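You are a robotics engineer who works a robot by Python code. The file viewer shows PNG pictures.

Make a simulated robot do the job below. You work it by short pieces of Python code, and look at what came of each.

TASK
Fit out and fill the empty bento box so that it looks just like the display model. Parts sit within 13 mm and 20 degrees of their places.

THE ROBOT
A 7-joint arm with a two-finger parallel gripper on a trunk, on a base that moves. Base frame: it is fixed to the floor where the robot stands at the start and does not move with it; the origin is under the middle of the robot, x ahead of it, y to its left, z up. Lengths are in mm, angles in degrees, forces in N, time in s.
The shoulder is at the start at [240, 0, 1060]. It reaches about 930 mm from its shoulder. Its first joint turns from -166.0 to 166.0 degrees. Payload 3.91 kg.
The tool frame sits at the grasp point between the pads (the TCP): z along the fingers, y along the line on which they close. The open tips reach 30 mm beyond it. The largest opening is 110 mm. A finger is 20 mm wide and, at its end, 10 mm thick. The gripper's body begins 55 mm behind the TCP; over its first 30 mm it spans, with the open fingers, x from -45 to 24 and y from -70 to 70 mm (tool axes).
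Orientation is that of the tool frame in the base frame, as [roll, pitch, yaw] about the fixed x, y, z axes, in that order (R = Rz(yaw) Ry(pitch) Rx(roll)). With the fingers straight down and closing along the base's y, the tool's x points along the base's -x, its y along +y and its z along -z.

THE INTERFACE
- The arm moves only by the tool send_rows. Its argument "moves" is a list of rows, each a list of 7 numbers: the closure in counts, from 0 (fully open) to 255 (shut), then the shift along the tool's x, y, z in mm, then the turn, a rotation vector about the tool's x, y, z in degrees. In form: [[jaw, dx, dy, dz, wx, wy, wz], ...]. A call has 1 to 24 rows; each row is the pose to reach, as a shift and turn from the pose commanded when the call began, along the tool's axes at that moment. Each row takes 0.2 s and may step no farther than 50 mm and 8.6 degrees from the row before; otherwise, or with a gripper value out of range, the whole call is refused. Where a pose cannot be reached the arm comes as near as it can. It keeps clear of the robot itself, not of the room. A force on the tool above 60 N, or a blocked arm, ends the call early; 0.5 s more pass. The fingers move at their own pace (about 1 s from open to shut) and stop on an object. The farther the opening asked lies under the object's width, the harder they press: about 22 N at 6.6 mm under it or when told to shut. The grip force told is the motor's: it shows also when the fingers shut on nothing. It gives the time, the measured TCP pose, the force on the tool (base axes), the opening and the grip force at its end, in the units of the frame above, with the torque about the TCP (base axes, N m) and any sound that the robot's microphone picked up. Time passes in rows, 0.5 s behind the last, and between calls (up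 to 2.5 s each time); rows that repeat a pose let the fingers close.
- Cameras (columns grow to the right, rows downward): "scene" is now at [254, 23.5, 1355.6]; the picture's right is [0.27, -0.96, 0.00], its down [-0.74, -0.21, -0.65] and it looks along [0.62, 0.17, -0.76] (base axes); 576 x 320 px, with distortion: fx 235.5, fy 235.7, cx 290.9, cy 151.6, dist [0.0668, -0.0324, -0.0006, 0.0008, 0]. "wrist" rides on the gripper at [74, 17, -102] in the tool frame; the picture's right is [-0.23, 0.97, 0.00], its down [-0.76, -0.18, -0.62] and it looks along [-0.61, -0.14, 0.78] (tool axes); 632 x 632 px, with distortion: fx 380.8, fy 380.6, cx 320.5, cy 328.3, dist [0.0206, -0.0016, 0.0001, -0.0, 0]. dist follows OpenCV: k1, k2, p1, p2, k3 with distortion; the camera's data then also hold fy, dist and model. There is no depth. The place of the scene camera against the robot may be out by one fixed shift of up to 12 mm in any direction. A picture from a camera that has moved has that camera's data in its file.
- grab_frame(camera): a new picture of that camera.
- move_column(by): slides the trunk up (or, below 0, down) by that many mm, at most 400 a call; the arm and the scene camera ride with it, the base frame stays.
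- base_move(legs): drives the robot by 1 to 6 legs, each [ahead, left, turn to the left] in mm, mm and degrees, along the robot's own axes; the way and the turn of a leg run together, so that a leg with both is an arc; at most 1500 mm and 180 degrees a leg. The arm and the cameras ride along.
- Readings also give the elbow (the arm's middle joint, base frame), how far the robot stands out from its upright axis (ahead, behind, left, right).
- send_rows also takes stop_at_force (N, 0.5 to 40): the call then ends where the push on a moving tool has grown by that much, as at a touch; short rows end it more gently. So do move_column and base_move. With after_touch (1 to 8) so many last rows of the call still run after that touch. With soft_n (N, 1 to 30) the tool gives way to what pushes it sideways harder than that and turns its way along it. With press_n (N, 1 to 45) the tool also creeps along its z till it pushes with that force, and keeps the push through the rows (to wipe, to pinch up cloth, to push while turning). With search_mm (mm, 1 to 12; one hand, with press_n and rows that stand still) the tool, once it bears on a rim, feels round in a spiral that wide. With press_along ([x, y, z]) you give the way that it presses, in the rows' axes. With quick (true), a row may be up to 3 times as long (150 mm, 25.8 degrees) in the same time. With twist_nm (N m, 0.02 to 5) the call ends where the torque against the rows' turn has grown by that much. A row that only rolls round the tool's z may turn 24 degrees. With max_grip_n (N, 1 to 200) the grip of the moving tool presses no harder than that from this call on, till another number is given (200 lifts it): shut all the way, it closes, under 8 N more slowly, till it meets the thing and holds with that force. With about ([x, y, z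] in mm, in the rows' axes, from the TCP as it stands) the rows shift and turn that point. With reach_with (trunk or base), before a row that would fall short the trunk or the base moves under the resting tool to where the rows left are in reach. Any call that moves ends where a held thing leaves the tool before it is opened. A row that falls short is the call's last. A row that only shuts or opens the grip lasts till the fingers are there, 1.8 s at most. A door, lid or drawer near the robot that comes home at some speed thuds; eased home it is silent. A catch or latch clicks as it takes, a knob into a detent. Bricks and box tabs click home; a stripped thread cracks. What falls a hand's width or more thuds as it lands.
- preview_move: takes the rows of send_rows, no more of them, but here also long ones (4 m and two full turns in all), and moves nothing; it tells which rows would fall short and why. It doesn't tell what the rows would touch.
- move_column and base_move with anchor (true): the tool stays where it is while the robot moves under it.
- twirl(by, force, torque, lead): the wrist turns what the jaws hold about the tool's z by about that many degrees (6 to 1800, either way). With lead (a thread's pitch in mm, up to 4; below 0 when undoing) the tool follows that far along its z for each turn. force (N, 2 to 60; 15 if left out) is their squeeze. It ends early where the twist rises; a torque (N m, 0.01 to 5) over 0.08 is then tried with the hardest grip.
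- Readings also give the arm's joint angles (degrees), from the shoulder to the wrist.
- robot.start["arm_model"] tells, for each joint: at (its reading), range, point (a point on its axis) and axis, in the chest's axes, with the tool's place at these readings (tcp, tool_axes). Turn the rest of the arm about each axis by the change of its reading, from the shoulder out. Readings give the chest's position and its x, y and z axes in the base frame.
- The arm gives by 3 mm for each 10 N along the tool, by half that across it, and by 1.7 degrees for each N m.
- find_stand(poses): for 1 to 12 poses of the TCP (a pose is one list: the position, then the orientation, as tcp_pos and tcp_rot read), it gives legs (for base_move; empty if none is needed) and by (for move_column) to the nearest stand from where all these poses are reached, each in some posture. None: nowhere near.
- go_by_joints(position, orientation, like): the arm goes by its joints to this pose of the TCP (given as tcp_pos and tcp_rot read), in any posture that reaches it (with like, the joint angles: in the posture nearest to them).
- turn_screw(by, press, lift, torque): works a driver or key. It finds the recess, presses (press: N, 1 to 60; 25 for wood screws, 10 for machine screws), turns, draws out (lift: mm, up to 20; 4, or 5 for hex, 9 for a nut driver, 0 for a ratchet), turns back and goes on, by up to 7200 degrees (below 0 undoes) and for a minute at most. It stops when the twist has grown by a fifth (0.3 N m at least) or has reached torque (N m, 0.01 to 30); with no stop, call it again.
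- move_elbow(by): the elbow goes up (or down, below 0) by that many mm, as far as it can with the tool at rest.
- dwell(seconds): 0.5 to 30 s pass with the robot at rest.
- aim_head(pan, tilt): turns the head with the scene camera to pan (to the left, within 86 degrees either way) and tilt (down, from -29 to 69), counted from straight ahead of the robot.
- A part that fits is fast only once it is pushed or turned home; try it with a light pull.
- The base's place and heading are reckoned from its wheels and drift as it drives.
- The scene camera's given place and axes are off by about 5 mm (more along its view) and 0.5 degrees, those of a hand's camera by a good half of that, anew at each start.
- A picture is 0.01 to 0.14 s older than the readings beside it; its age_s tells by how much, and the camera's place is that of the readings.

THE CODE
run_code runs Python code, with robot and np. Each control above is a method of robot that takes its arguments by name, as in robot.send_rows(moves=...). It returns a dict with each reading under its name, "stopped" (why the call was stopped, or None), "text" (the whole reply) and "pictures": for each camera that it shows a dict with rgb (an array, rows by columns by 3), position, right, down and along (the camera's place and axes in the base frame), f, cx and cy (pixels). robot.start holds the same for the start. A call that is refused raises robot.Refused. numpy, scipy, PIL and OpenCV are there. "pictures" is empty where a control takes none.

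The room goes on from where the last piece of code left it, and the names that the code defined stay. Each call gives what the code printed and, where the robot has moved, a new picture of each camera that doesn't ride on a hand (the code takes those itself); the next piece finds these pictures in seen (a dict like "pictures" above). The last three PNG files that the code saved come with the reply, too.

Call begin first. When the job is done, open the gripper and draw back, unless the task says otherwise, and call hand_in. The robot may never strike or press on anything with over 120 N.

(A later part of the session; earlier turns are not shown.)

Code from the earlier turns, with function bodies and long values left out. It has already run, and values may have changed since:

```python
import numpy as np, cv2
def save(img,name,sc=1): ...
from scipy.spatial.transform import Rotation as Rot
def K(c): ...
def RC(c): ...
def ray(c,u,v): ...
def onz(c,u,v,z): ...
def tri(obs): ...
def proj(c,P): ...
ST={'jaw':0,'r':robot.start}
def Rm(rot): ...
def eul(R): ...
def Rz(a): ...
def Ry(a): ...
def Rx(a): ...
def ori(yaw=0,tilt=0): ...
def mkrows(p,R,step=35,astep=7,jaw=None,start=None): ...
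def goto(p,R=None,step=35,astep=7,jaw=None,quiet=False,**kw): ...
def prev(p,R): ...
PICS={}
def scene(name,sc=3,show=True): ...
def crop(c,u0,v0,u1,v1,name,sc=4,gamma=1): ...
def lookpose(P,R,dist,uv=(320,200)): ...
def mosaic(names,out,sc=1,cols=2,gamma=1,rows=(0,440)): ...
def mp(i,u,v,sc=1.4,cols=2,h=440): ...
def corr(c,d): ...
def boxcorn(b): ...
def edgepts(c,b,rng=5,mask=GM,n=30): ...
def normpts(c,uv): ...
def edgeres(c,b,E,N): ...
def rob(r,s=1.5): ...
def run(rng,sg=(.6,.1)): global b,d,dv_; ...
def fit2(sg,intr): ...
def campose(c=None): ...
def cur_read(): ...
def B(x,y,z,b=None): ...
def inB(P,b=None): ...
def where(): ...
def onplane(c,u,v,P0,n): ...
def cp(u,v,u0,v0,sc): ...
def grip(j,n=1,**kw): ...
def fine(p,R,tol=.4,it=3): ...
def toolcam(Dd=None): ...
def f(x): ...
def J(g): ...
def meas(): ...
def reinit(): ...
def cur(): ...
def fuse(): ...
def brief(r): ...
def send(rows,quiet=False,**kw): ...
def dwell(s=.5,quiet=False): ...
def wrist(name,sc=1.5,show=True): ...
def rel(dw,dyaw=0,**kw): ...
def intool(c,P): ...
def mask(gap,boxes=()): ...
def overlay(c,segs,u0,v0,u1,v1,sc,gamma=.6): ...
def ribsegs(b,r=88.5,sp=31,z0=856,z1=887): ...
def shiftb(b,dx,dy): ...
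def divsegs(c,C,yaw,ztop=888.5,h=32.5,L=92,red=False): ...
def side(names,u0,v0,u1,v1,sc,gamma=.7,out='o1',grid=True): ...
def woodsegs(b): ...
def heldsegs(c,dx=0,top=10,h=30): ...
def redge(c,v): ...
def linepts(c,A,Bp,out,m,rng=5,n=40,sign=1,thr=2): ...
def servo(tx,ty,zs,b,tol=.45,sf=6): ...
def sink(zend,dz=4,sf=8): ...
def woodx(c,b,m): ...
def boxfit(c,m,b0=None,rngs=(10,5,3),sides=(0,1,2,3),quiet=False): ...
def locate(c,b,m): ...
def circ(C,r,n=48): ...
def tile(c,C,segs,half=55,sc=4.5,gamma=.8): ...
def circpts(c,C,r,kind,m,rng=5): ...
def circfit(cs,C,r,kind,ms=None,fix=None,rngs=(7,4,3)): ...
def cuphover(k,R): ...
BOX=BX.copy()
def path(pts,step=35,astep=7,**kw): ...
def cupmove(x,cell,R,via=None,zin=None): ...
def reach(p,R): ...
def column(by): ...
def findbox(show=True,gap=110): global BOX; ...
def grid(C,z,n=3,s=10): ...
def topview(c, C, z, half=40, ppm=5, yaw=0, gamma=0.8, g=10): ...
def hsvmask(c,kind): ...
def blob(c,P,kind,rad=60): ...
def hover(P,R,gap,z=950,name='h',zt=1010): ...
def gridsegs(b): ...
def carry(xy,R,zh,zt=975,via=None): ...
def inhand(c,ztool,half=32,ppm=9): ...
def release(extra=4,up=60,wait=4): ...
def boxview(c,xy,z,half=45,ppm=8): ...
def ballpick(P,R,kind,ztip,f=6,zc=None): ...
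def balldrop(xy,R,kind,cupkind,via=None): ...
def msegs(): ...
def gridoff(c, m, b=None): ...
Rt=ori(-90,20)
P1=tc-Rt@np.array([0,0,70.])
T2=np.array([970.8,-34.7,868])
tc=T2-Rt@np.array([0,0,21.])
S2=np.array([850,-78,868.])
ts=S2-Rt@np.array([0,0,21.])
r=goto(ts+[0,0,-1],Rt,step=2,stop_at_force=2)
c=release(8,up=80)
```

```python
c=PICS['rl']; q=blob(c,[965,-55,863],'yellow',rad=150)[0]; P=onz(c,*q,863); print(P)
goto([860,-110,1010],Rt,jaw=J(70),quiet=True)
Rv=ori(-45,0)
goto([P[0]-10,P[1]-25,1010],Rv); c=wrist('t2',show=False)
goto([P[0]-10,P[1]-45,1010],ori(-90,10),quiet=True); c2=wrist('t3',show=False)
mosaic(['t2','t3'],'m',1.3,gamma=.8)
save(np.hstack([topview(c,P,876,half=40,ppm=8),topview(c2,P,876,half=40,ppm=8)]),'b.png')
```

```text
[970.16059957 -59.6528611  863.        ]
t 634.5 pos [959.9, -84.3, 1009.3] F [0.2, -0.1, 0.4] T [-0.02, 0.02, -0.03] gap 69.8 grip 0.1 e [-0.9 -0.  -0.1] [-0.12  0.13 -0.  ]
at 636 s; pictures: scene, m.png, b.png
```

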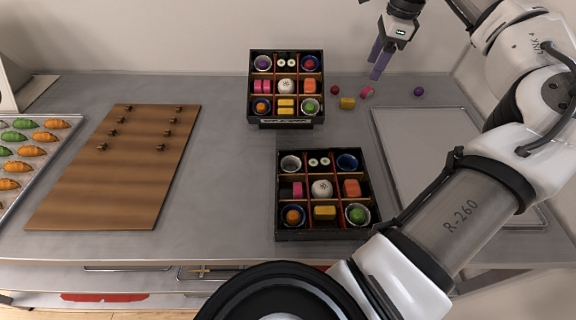

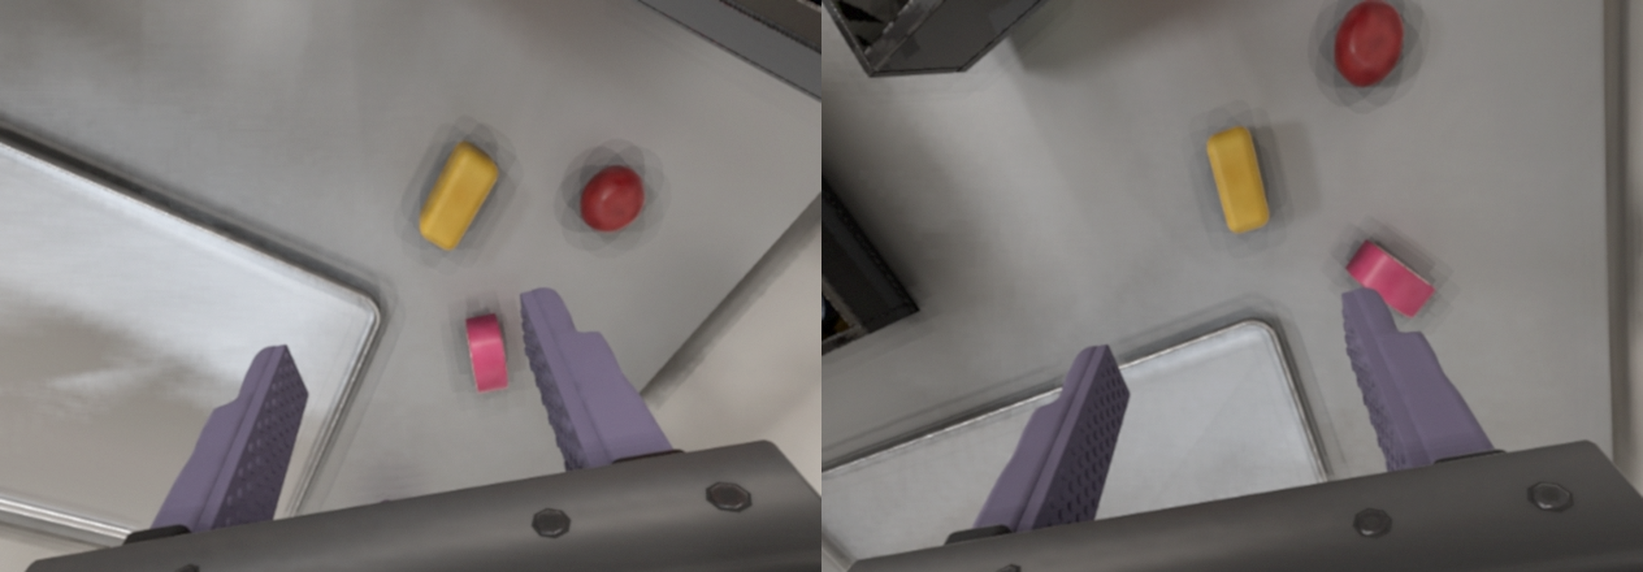

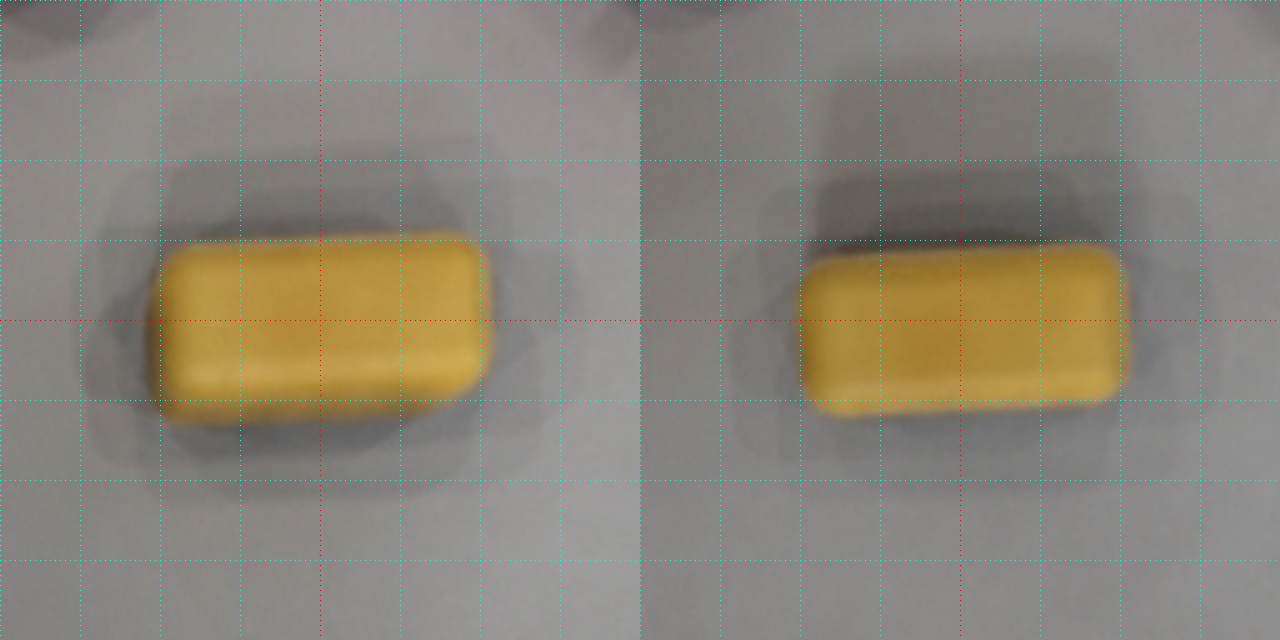

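```python
PR=np.mean([onz(PICS[n],*blob(PICS[n],[1030,-26,862],'red')[0],862) for n in ('t2','t3','t1')],0); print(PR, [onz(PICS[n],*blob(PICS[n],[1030,-26,862],'red')[0],862).round(1) for n in ('t2','t3','t1')])
goto([930,-130,1030],ori(-90),quiet=True)
assert reach([930,-130,1030],ori(-180)); goto([930,-130,1030],ori(-180),quiet=True)
Rb=ori(-270,-10)
assert reach([930,-130,1030],Rb); r=goto([930,-130,1030],Rb,jaw=J(44)); print(r['joint angles'],r['elbow'])
tcb=PR-Rb@np.array([.8,0,27.]); print(tcb); P1=tcb-Rb@np.array([0,0,70.])
print(reach(P1+[0,-20,40],Rb),reach(tcb,Rb))
```

```text
[1034.33909028  -23.32658213  862.        ] [array([1035.5,  -23.1,  862. ]), array([1033.2,  -22.6,  862. ]), array([1034.4,  -24.3,  862. ])]
t 643.2 pos [931.0, -129.5, 1031.4] F [0.7, -0.5, 0.2] T [-0.01, -0.03, -0.02] gap 45.6 grip 0.1 e [-0.1  0.3  1.1] [ 0.12  0.04 -0.13]
[66.1, 114.8, -88.2, 71.5, -57.0, 96.5, 106.7] [580.4, -227.8, 1162.6]
[1034.33909028  -27.22723673  888.72872787]
True True
at 643 s; pictures: scene
```

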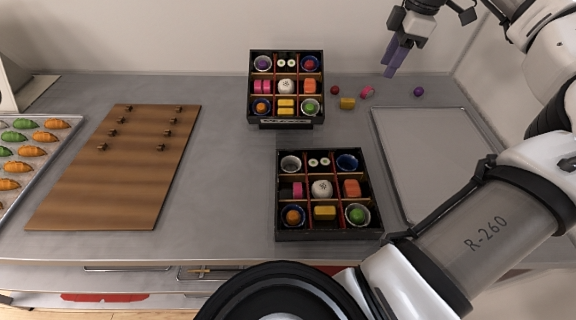

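```python
def go(p,R=None,**kw):
    r=goto(p,R,**kw)
    assert not r['stopped'], r['stopped']
    return r
go(P1+[-10,-25,45],Rb,quiet=True,step=25)
go(P1,Rb,step=10,stop_at_force=4); c=wrist('g0',show=False)
P2=onz(c,*blob(c,PR,'red')[0],862); print(P2)
save(overlay(c,msegs(),0,0,632,440,2,.8),'a.png')
```

```text
t 648.4 pos [1035.2, -38.3, 957.7] F [-0.1, -0.6, 0.0] T [0.02, -0.02, 0.02] gap 47.8 grip 0.1 e [-0.2  0.5 -0.8] [-0.03  0.02 -0.15]
[1033.57699606  -22.79872635  862.        ]
at 648 s; pictures: scene, a.png
```

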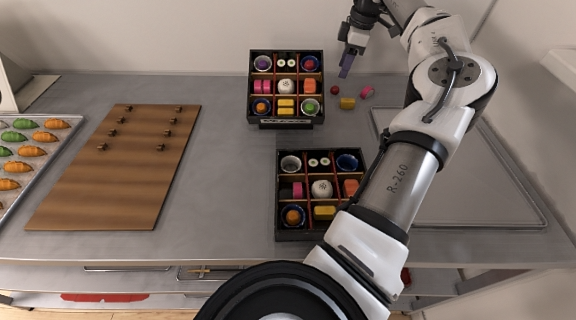

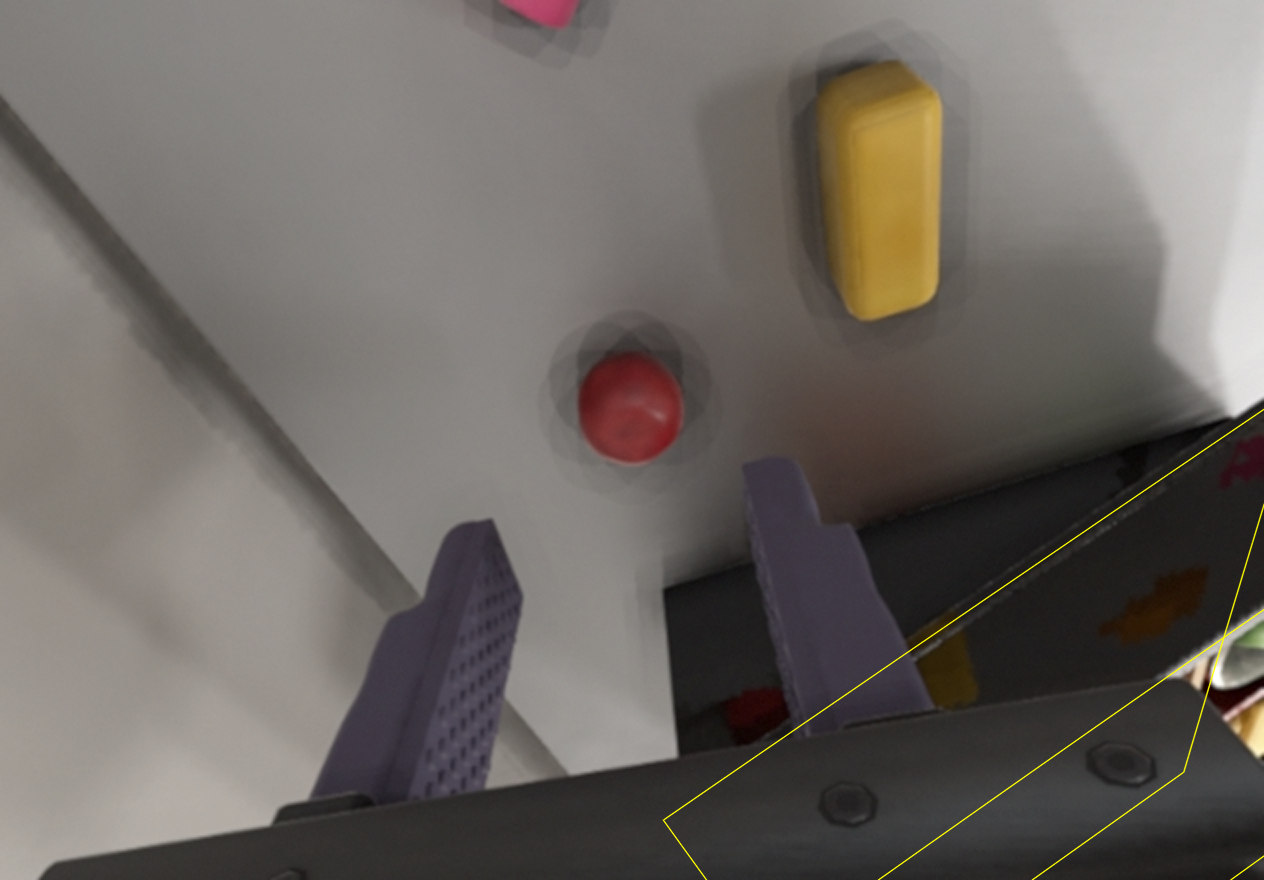

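```python
tcb=P2-Rb@np.array([.8,0,26.8])
go(tcb-Rb@np.array([0,0,18.]),Rb,step=6,stop_at_force=3,quiet=True); c=wrist('g0',show=False)
P2=onz(c,*blob(c,PR,'red')[0],862); print(P2); tcb=P2-Rb@np.array([.8,0,26.8])
go(tcb,Rb,step=3,stop_at_force=3); wrist('g1',show=False)
r=grip(255,3,max_grip_n=8); r=rel([0,0,8],step=3); wrist('g2',show=False); dwell(2); wrist('g3',show=False)
side(['g1','g2','g3'],210,170,410,370,3,.8)
```

```text
[1034.3983343   -23.84602775  862.        ]
t 653.0 pos [1034.9, -27.7, 888.6] F [0.9, 0.7, 0.0] T [-0.02, -0.03, 0.03] gap 43.6 grip 0.1 e [-0.3  0.3 -0.2] [-0.03  0.09 -0.01]
t 655.3 pos [1035.3, -28.3, 888.4] F [0.4, 0.1, 0.5] T [0.03, 0.05, 0.0] gap 24.8 grip 6.3 e [-0.3  0.3 -0.2] [-0.03  0.09 -0.01]
    ['mean force: [-0.03, -0.06, 0.23]']
t 656.2 pos [1034.6, -28.6, 896.7] F [-0.5, -0.2, -0.5] T [0.02, -0.03, 0.02] gap 24.7 grip 7.2 e [-0.  -0.6 -0.1] [-0.06  0.04 -0.04]
t 658.2 pos [1034.7, -28.6, 896.6] F [-0.2, 0.3, -0.4] T [0.01, 0.01, 0.01] gap 24.7 grip 6.7 e [-0.  -0.6 -0.1] [-0.06  0.04 -0.04]
    ['mean force: [0.24, -0.05, -0.03]']
at 658 s; pictures: scene, o1.png
```

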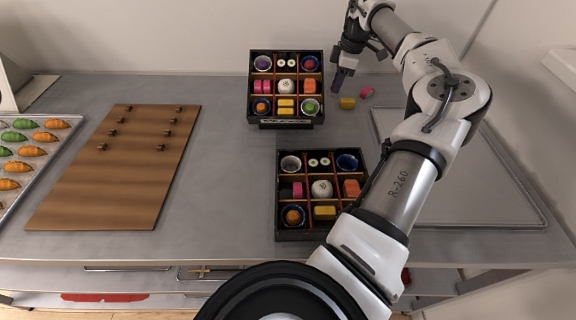

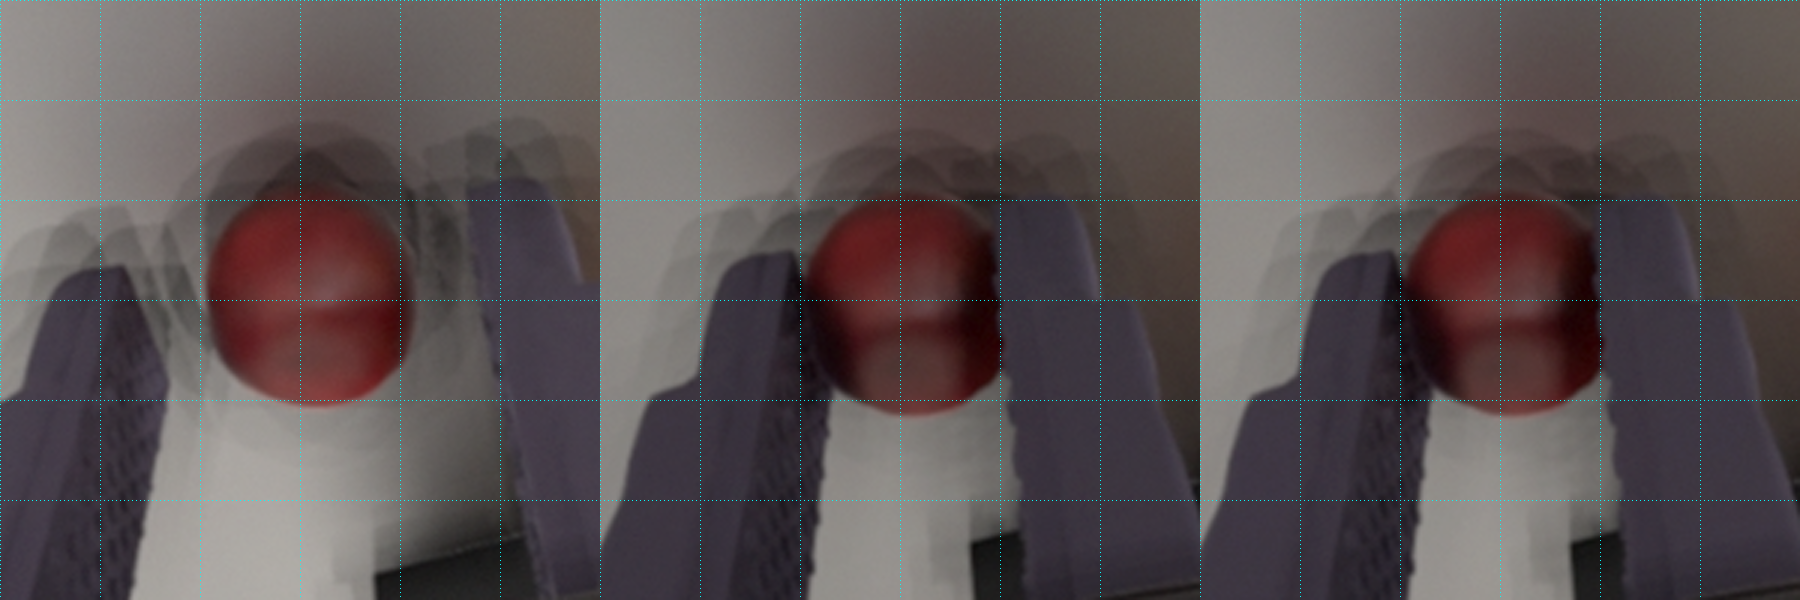

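```python
def ease(p,R=None,v=14,w=4,**kw):
    p0,R0c=cur(); R=R0c if R is None else R
    d=R0c.T@(np.array(p,float)-p0); rv=Rot.from_matrix(R0c.T@R).as_rotvec(degrees=True)
    n=int(np.clip(np.ceil(max(np.linalg.norm(d)/v,np.linalg.norm(rv)/w))+1,3,24))
    s=(1-np.cos(np.pi*np.arange(1,n+1)/n))/2
    r=send([[ST['jaw'],*(d*t),*(rv*t)] for t in s],kw.pop('quiet',True),**kw)
    assert not r['stopped'], r['stopped']
    return r
ease([1030,-45,930],Rb,v=8)
Rc=ori(-270+BOX[2],0)
assert reach([820,-95,935],Rc)
ease([820,-95,935],Rc); 
C=B(62.8,-65,0); assert reach([C[0],C[1],950],Rc)
ease([800,-85,955],Rc,v=10)
r=ease([C[0],C[1],965],Rc,v=12,quiet=False); c=wrist('pl',show=False)
g=r['finger_gap']
xx=circfit([c],B(62.8,-65,882),24.4,'b',ms=[mask(g,[((-15,15),(-15,15),(12,43))])],fix=(882,24.4,.5)); print('cup',inB(xx[:3]))
circ=np.array([[xx[0]+24.4*np.cos(t),xx[1]+24.4*np.sin(t),xx[2]] for t in np.linspace(0,6.3,40)])
save(overlay(c,gridsegs(BOX)+[(circ,(0,255,0))],130,80,500,400,3.5,.7),'o2.png')
```

```text
t 666.6 pos [733.9, -56.6, 965.3] F [0.0, -0.2, 0.7] T [0.0, 0.02, 0.0] gap 24.7 grip 6.9 e [0.1 0.1 0.4] [0.14 0.02 0.05]
cup [733.13 -49.9  881.99  24.4 ] rms 0.17 [4]
cup [ 64.23138973 -57.87881233 881.99413316]
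at 667 s; pictures: scene, o2.png
```

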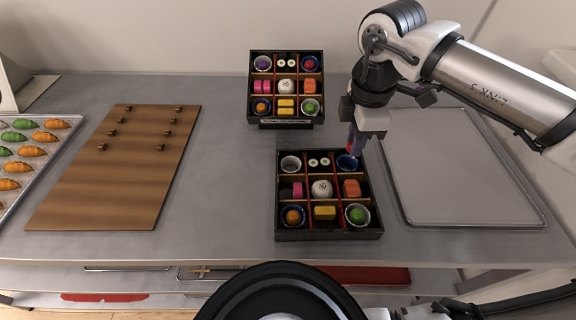

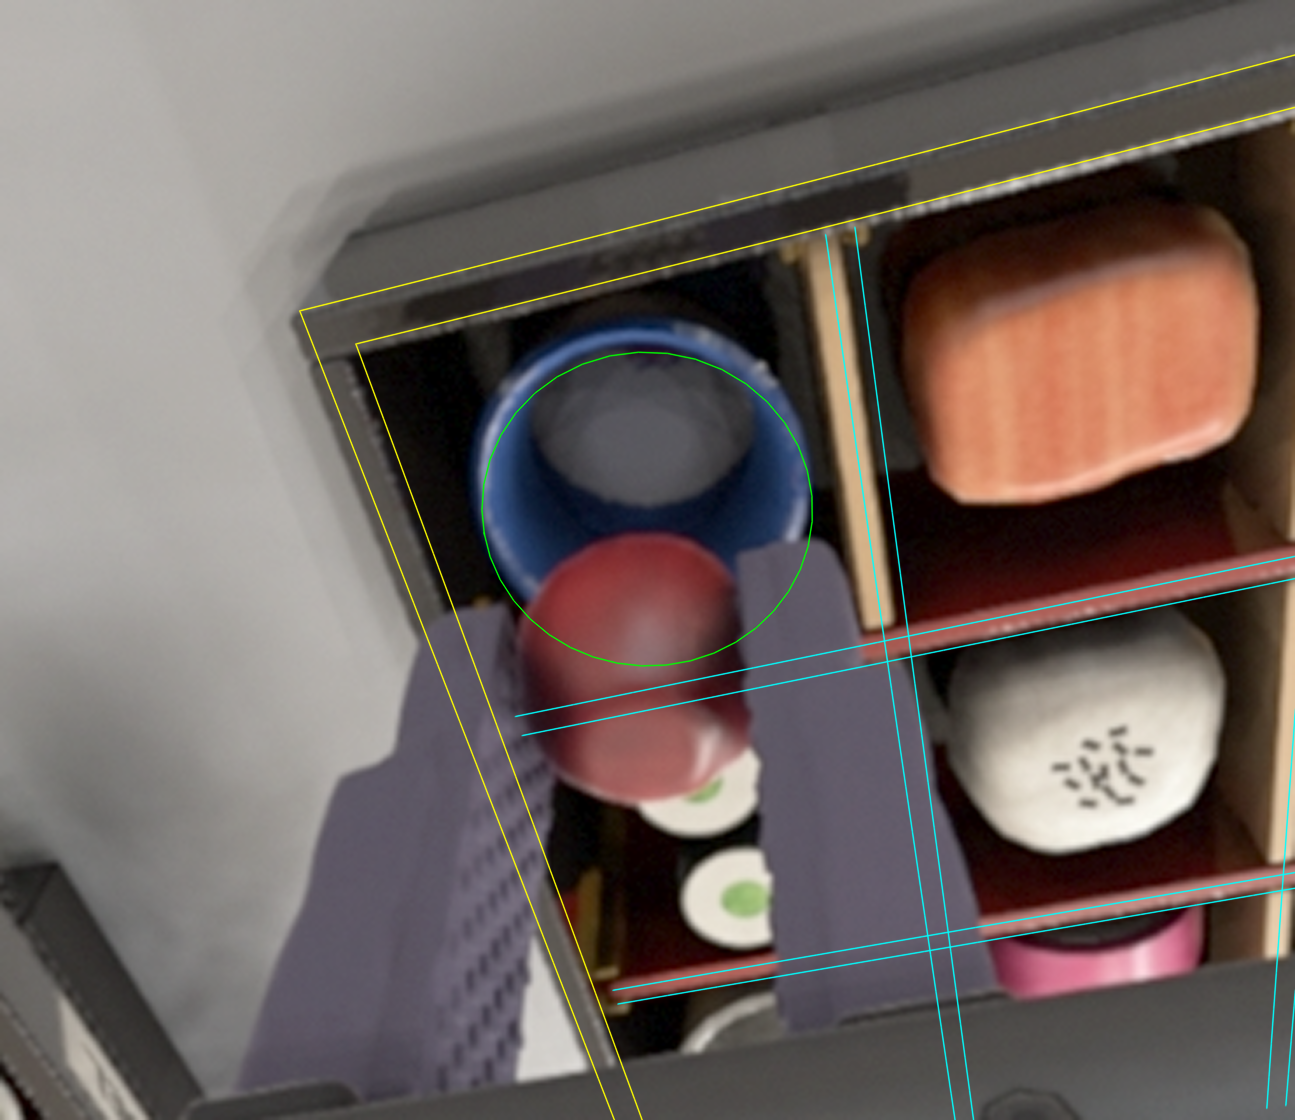

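```python
save(boxview(c,(64.8,-64),883,half=35,ppm=7),'b.png')
C=B(64.8,-64,0)
ease([C[0],C[1],926],Rc,v=8)
r=goto([C[0],C[1],914.6],Rc,step=2.5,stop_at_force=2.5); wrist('pl2',show=False)
assert r['tcp_pos'][2]<918 and r['finger_gap']>22
c=release(4,wait=5); mosaic(['pl2','rl'],'m',1.4,gamma=.8)
print('ball at',inB(onz(c,*blob(c,B(64,-64,871),'red')[0],872)))
```

```text
t 669.6 pos [736.7, -57.2, 914.9] F [-0.4, 0.0, 0.4] T [0.03, -0.03, -0.05] gap 24.7 grip 6.4 e [ 0.5 -0.7  0.1] [0.12 0.02 0.06]
t 672.9 pos [734.7, -55.0, 974.2] F [-0.7, 0.3, -0.9] T [-0.01, 0.04, 0.01] gap 28.9 grip 0.2 e [ 0.1  1.3 -0.2] [0.17 0.09 0.06]
ball at [ 64.00741152 -62.33565641 872.        ]
at 673 s; pictures: scene, b.png, m.png
```

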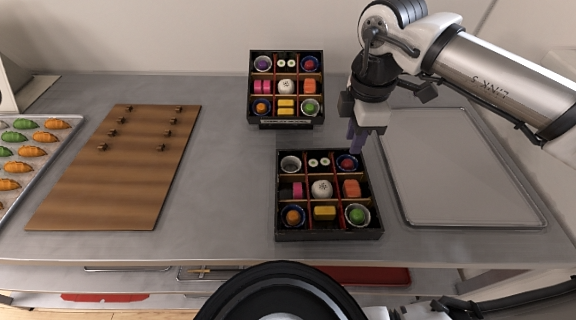

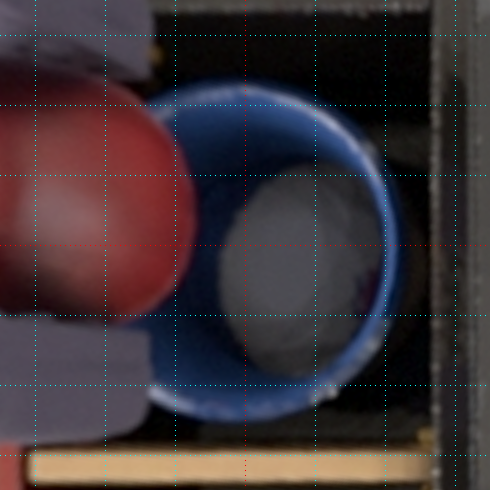

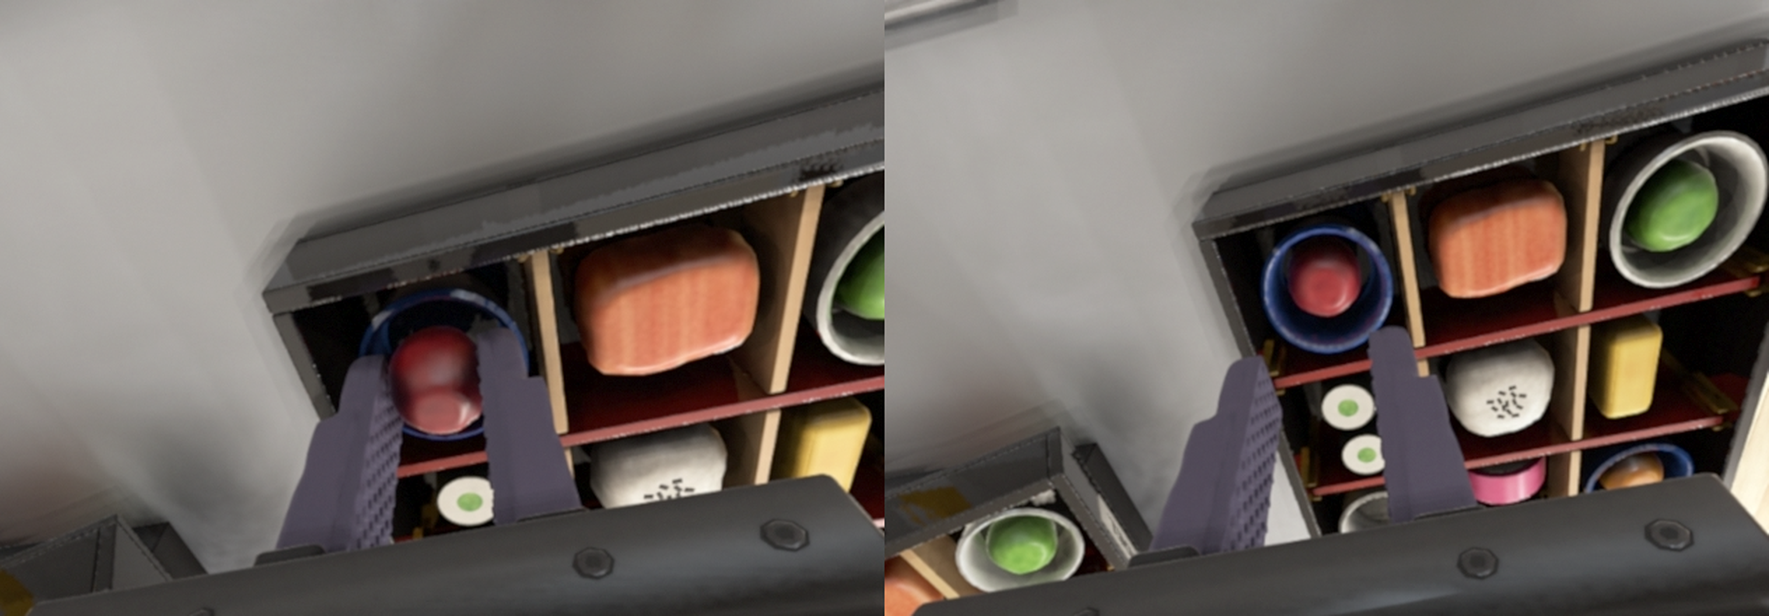

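```python
go([780,-100,1030],Rc,quiet=True); go([800,-120,1030],ori(-150),quiet=True); go([820,-140,1030],ori(-25),quiet=True,jaw=J(46))
Rb=ori(-25,-14); PP=np.array([1061,-287,862.]); tcb=PP-Rb@np.array([.8,0,26.8]); P1=tcb-Rb@np.array([0,0,75.])
print(reach(P1,Rb),reach(tcb,Rb))
```

```text
True True
at 682 s; pictures: scene
```

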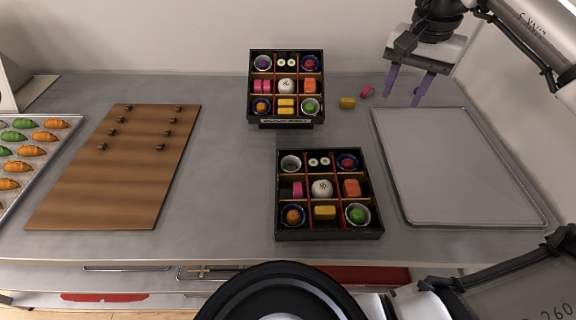

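```python
go(P1+[-40,20,30],Rb,quiet=True,step=30); c0=wrist('g00',show=False)
r=go(P1,Rb,step=12); c=wrist('g0',show=False); print(r['joint angles'],r['elbow'])
P2=onz(c,*blob(c,PP,'purple')[0],862); print(P2,onz(c0,*blob(c0,PP,'purple')[0],862))
mosaic(['g00','g0'],'m',1.3,gamma=.8)
```

```text
t 685.1 pos [1041.2, -276.7, 962.3] F [-0.2, 0.0, -0.2] T [-0.01, -0.03, 0.0] gap 45.8 grip 0.1 e [ 0.9 -0.   1.3] [ 0.01 -0.03  0.05]
[54.7, 101.6, -85.0, 43.0, -90.7, 88.8, -158.8] [646.6, -202.4, 1085.2]
[1055.63824354 -277.21852366  862.        ] [1057.27928121 -277.03536718  862.        ]
at 685 s; pictures: scene, m.png
```

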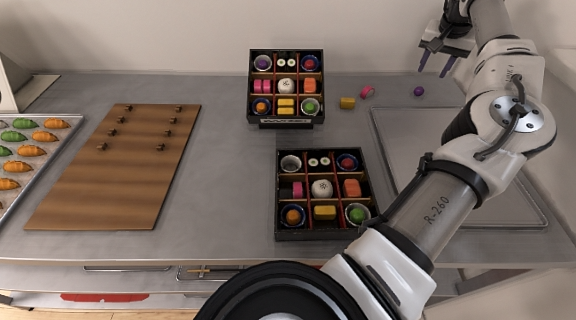

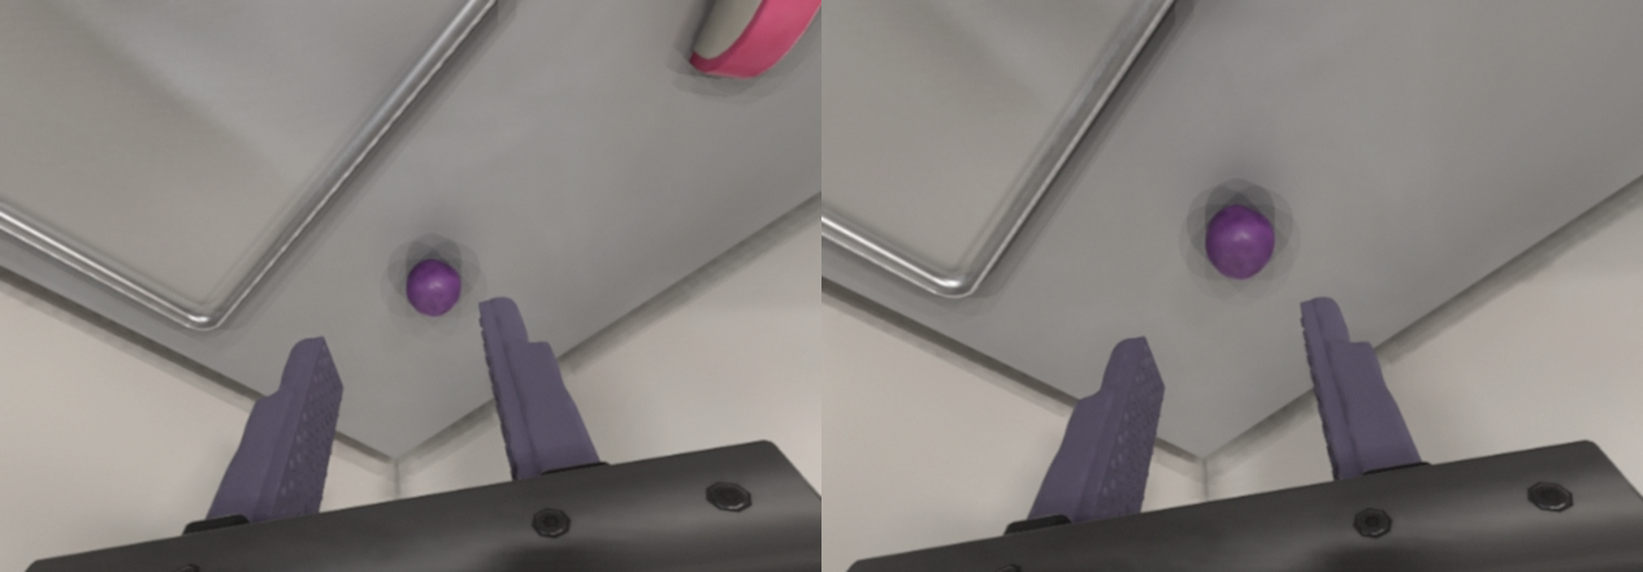

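```python
Rb=ori(-30,-10); tcb=P2-Rb@np.array([.8,0,26.8]); assert reach(tcb,Rb)
go(tcb-Rb@np.array([0,0,45.]),Rb,step=12,quiet=True)
go(tcb-Rb@np.array([0,0,18.]),Rb,step=6,stop_at_force=3,quiet=True); c=wrist('g0',show=False)
P2=onz(c,*blob(c,P2,'purple')[0],862); print(P2); tcb=P2-Rb@np.array([.8,0,26.8])
go(tcb,Rb,step=3,stop_at_force=3); wrist('g1',show=False)
r=grip(255,3,max_grip_n=8); r=rel([0,0,8],step=3); wrist('g2',show=False); dwell(2); wrist('g3',show=False)
side(['g1','g2','g3'],210,170,410,370,3,.8)
```

```text
[1055.55359259 -276.47562026  862.        ]
t 689.4 pos [1052.4, -274.0, 888.1] F [-0.2, -0.6, -0.3] T [-0.01, -0.02, 0.02] gap 45.8 grip 0.0 e [-0.4  0.5  0.4] [0.09 0.1  0.18]
t 691.9 pos [1052.4, -274.2, 888.5] F [0.8, 0.5, -0.1] T [-0.01, 0.0, -0.01] gap 27.9 grip 6.9 e [-0.4  0.5  0.4] [0.09 0.1  0.18]
    ['mean force: [0.12, 0.0, 0.1]']
t 692.8 pos [1052.8, -274.1, 896.5] F [-0.6, -1.0, 0.8] T [0.0, 0.0, 0.02] gap 27.9 grip 6.9 e [ 0.1  0.2 -0.1] [0.09 0.09 0.17]
t 694.8 pos [1052.9, -274.0, 896.2] F [0.7, -0.5, -0.7] T [0.02, -0.02, -0.01] gap 27.9 grip 6.2 e [ 0.1  0.2 -0.1] [0.09 0.09 0.17]
    ['mean force: [0.01, -0.05, -0.1]']
at 695 s; pictures: scene, o1.png
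```

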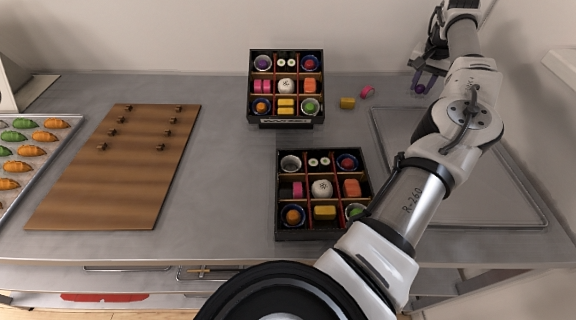

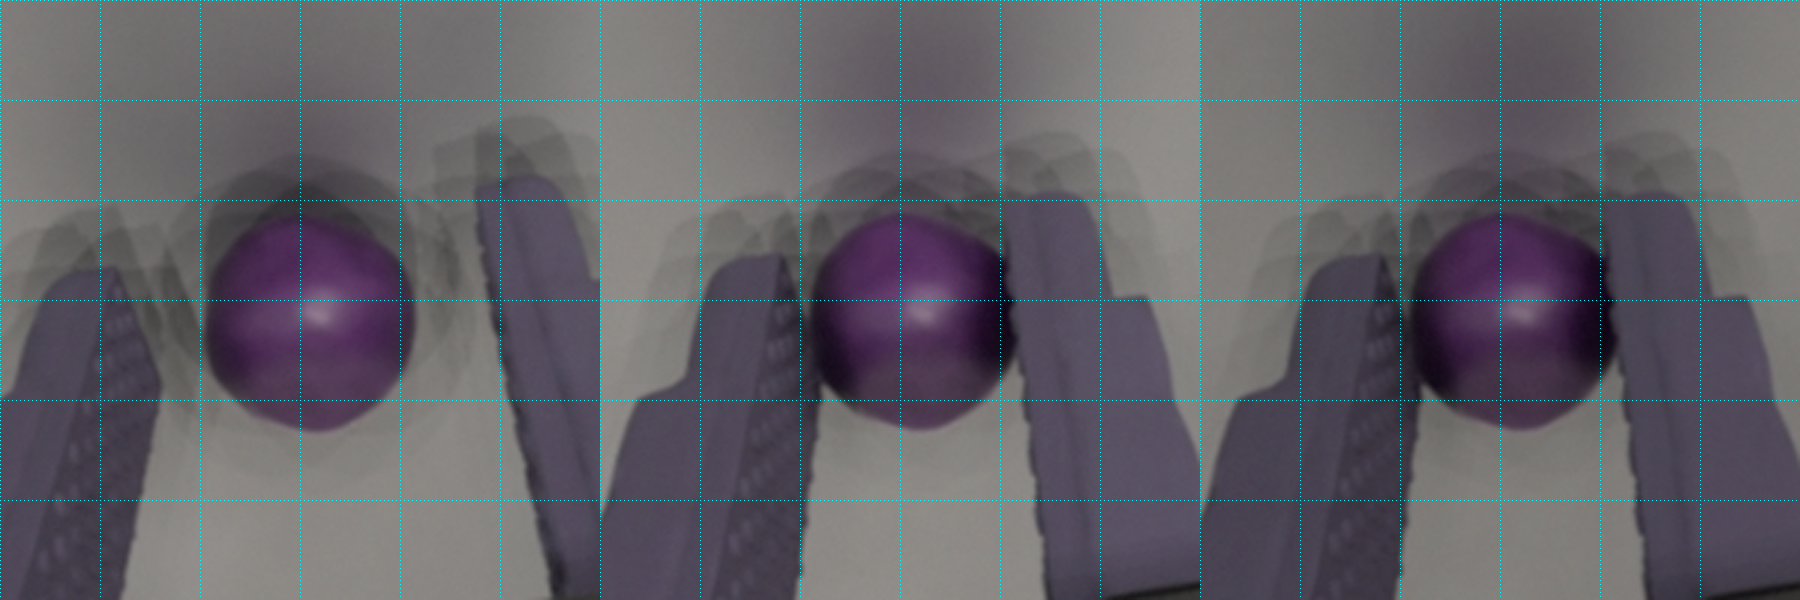

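```python
ease([1040,-268,928],Rb,v=8)
assert reach([830,-170,935],ori(-20)); ease([830,-170,935],ori(-20))
Rc=ori(BOX[2]); C=B(62.2,65,0); 
ease([770,-120,958],ori(-15),v=12)
assert reach([C[0],C[1],960],Rc)
r=ease([C[0],C[1],962],Rc,v=12,quiet=False); c=wrist('pl',show=False)
print(gridoff(c,mask(28,[((-15,15),(-15,15),(12,43))])))
save(overlay(c,gridsegs(BOX),130,80,500,400,3,.7),'o2.png'); save(boxview(c,(62.2,65),883,half=35,ppm=7),'b.png')
```

```text
t 706.0 pos [712.4, 72.5, 961.0] F [0.2, -0.1, 0.1] T [-0.02, -0.02, 0.01] gap 27.9 grip 6.9 e [ 0.5  0.8 -0.8] [-0.24 -0.01 -0.  ]
{'x': [(np.float64(0.6), 10), (np.float64(1.2), 55)], 'y': [(np.float64(1.1), 37), (np.float64(1.2), 32)]}
at 706 s; pictures: scene, o2.png, b.png
```

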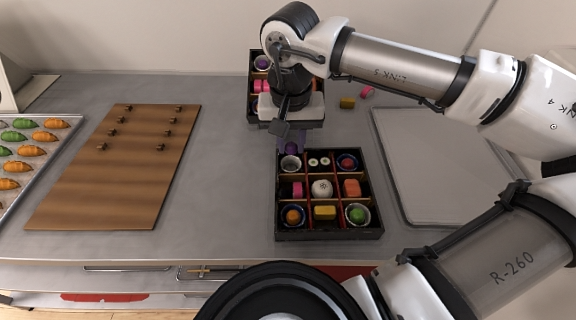

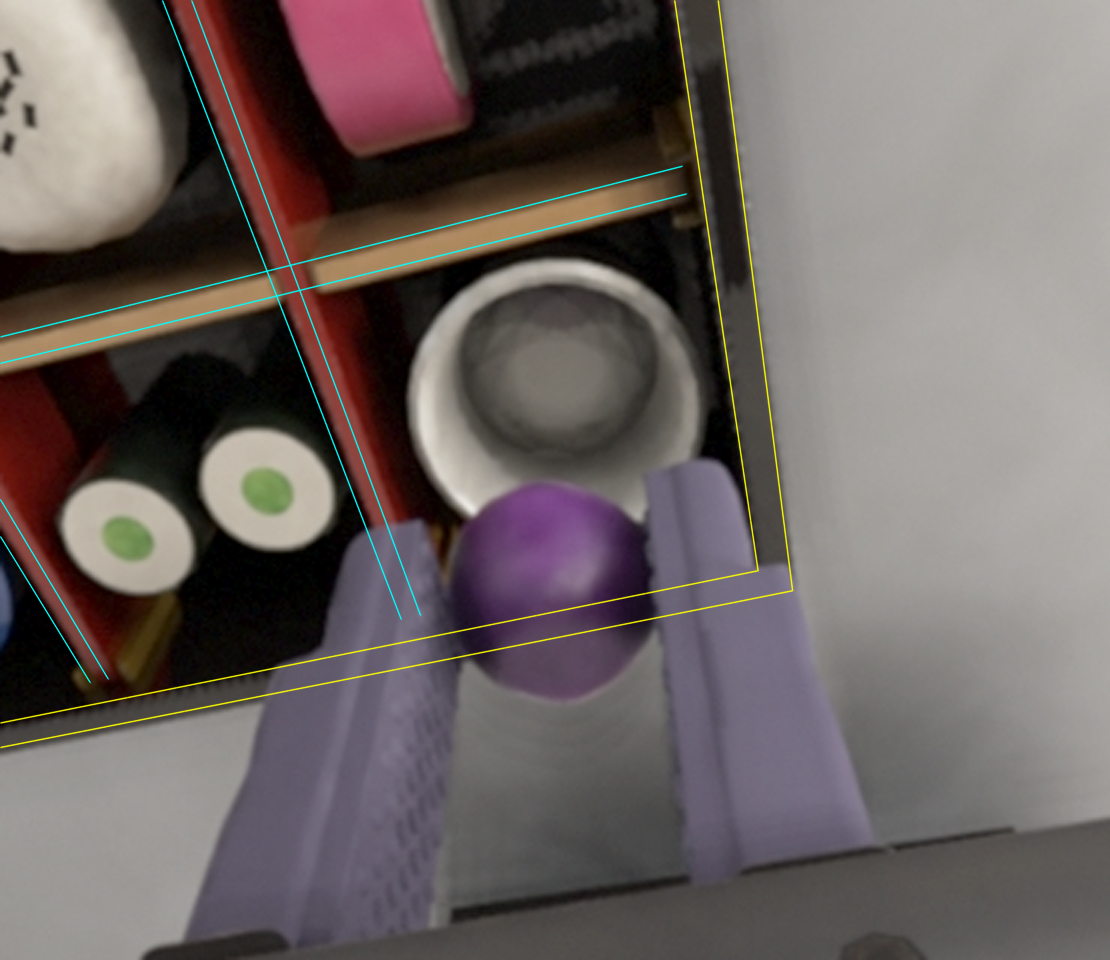

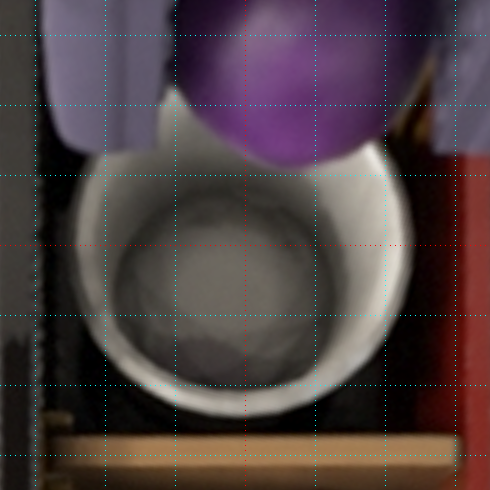

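```python
C=B(61.3,65,0)
ease([C[0],C[1],926],Rc,v=8)
r=goto([C[0],C[1],914.8],Rc,step=2.5,stop_at_force=2.5); wrist('pl2',show=False)
assert r['tcp_pos'][2]<918 and r['finger_gap']>22
c=release(4,wait=5); mosaic(['pl2','rl'],'m',1.4,gamma=.8)
print('ball at',inB(onz(c,*blob(c,B(62,65,871),'purple')[0],872)))
```

```text
t 709.5 pos [710.4, 70.5, 912.8] F [0.5, -0.7, 0.3] T [0.0, 0.0, 0.01] gap 27.9 grip 6.5 e [0.9 1.5 0.3] [-0.21  0.07 -0.03]
    ["stopped in row 5: the force on the tool changed by as much as was asked; the commanded pose now lies on the row's line, as far along as the tool got"]
t 713.0 pos [709.2, 71.2, 973.9] F [0.1, -0.5, -0.7] T [-0.03, -0.02, -0.03] gap 32.1 grip 0.0 e [-0.8 -0.9  0.7] [-0.2   0.04 -0.03]
ball at [ 60.66552322  68.76956409 872.        ]
at 713 s; pictures: scene, m.png
```

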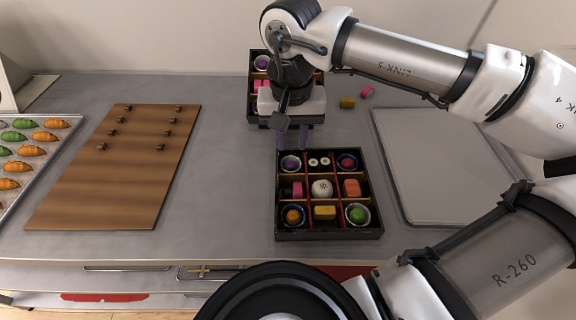

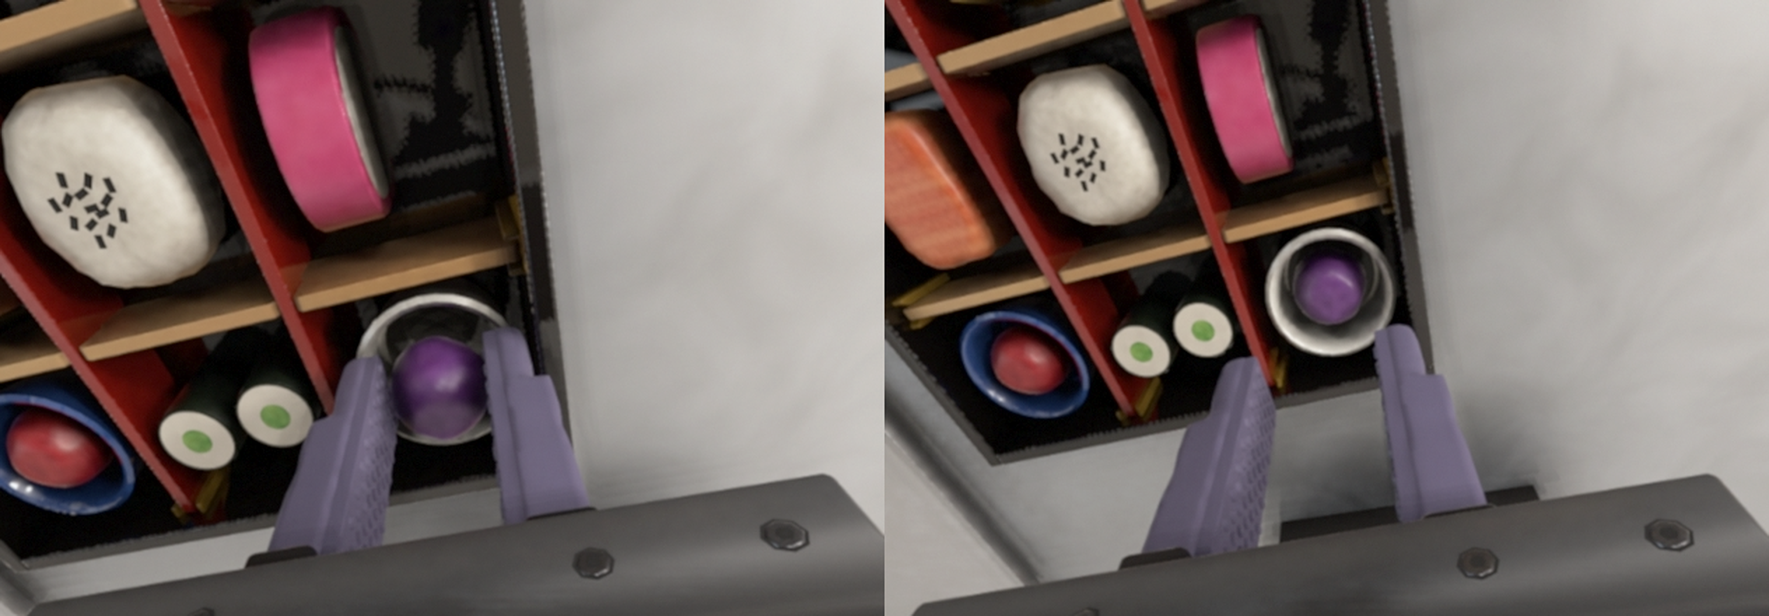

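```python
PK=onz(PICS['t2'],*blob(PICS['t2'],[1030,-118,863],'pink')[0],866); print(PK)
Rk=ori(-38)
p,_=cur(); go([p[0],p[1],1010],quiet=True); go([800,-100,1010],Rk,quiet=True,jaw=J(38))
assert reach([PK[0],PK[1],980],Rk)
go([PK[0],PK[1],985],Rk,quiet=True); c0=wrist('k0',show=False)
go([PK[0],PK[1],930],Rk,step=12); c=wrist('k1',show=False)
save(np.hstack([topview(c0,PK,872,half=35,ppm=9,yaw=-38),topview(c,PK,872,half=35,ppm=9,yaw=-38)]),'b.png'); save(c['rgb'],'a.png',1.3)
```

```text
[1033.59954486 -119.10034507  866.        ]
t 718.8 pos [1032.3, -118.5, 930.8] F [-0.1, 0.1, 1.0] T [0.02, 0.03, 0.03] gap 37.8 grip 0.1 e [-0.9  0.4  0.7] [ 0.06 -0.18 -0.15]
at 719 s; pictures: scene, b.png, a.png
```

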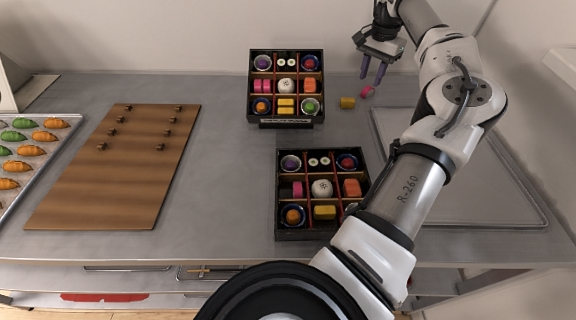

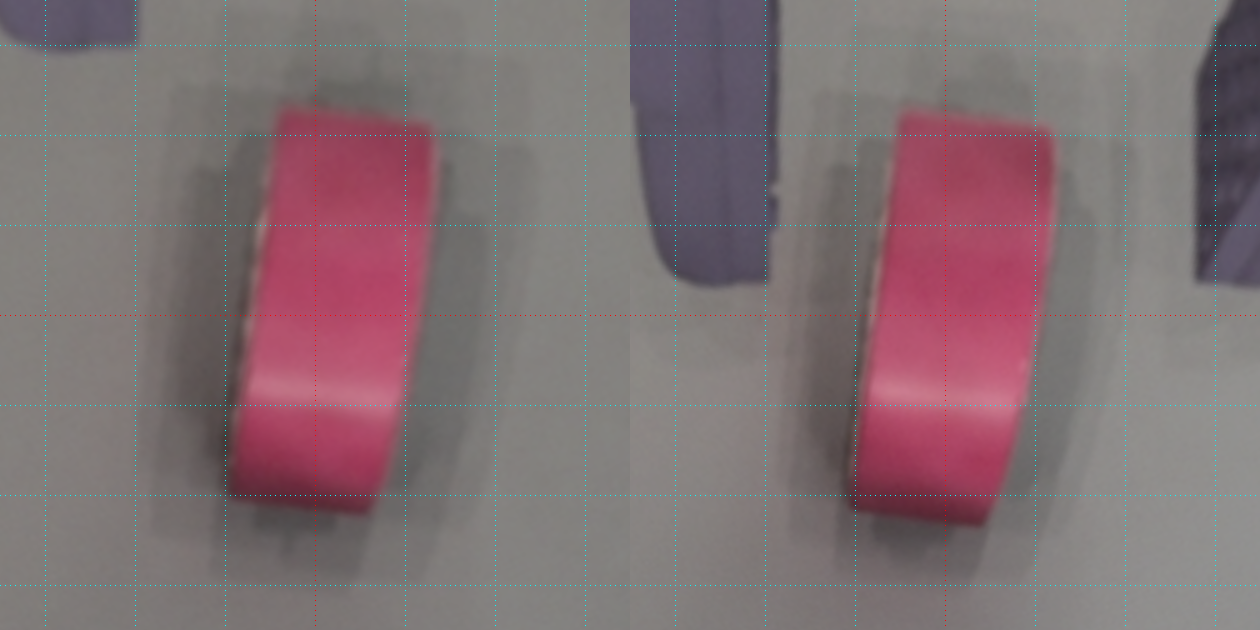

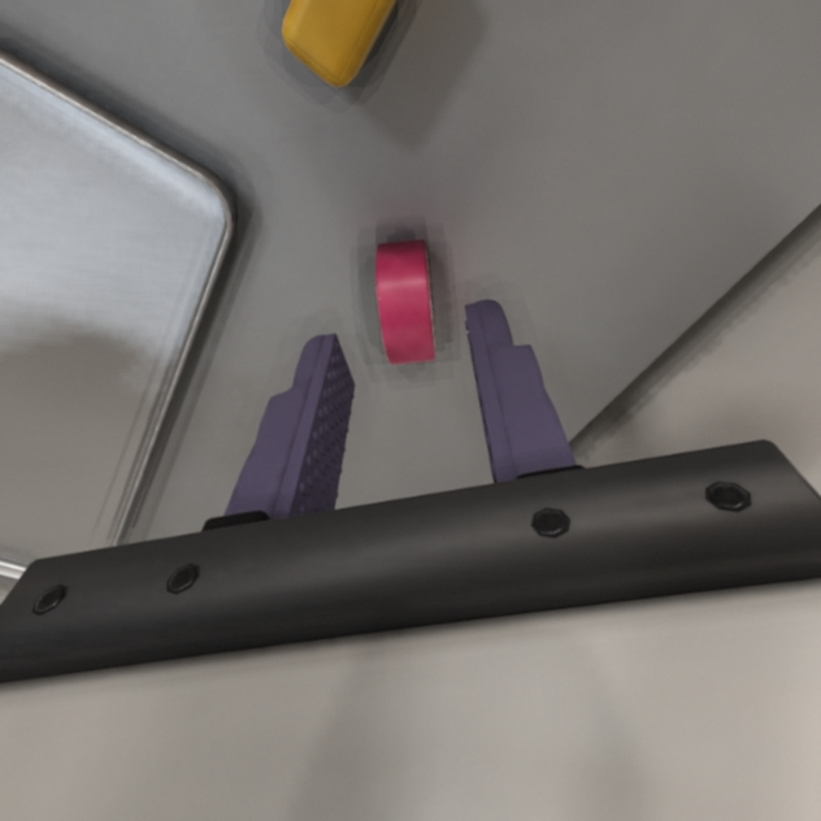

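```python
PK2=PK+Rz(-38)@np.array([7.4,-2,0]); Rk=ori(-45.5)
go([PK2[0],PK2[1],910],Rk,step=8,quiet=True,jaw=J(32)); c=wrist('g0',show=False)
go([PK2[0],PK2[1],894.0],Rk,step=3,stop_at_force=3); c=wrist('g1',show=False)
save(np.hstack([inhand(c,894-872),inhand(c,894-850,half=32)]),'b.png')
```

```text
t 721.3 pos [1038.3, -124.6, 895.8] F [0.4, -0.7, -0.8] T [0.03, -0.02, -0.04] gap 32.0 grip 0.1 e [0.4 0.6 0.9] [ 0.04 -0.1   0.09]
at 721 s; pictures: scene, b.png
```

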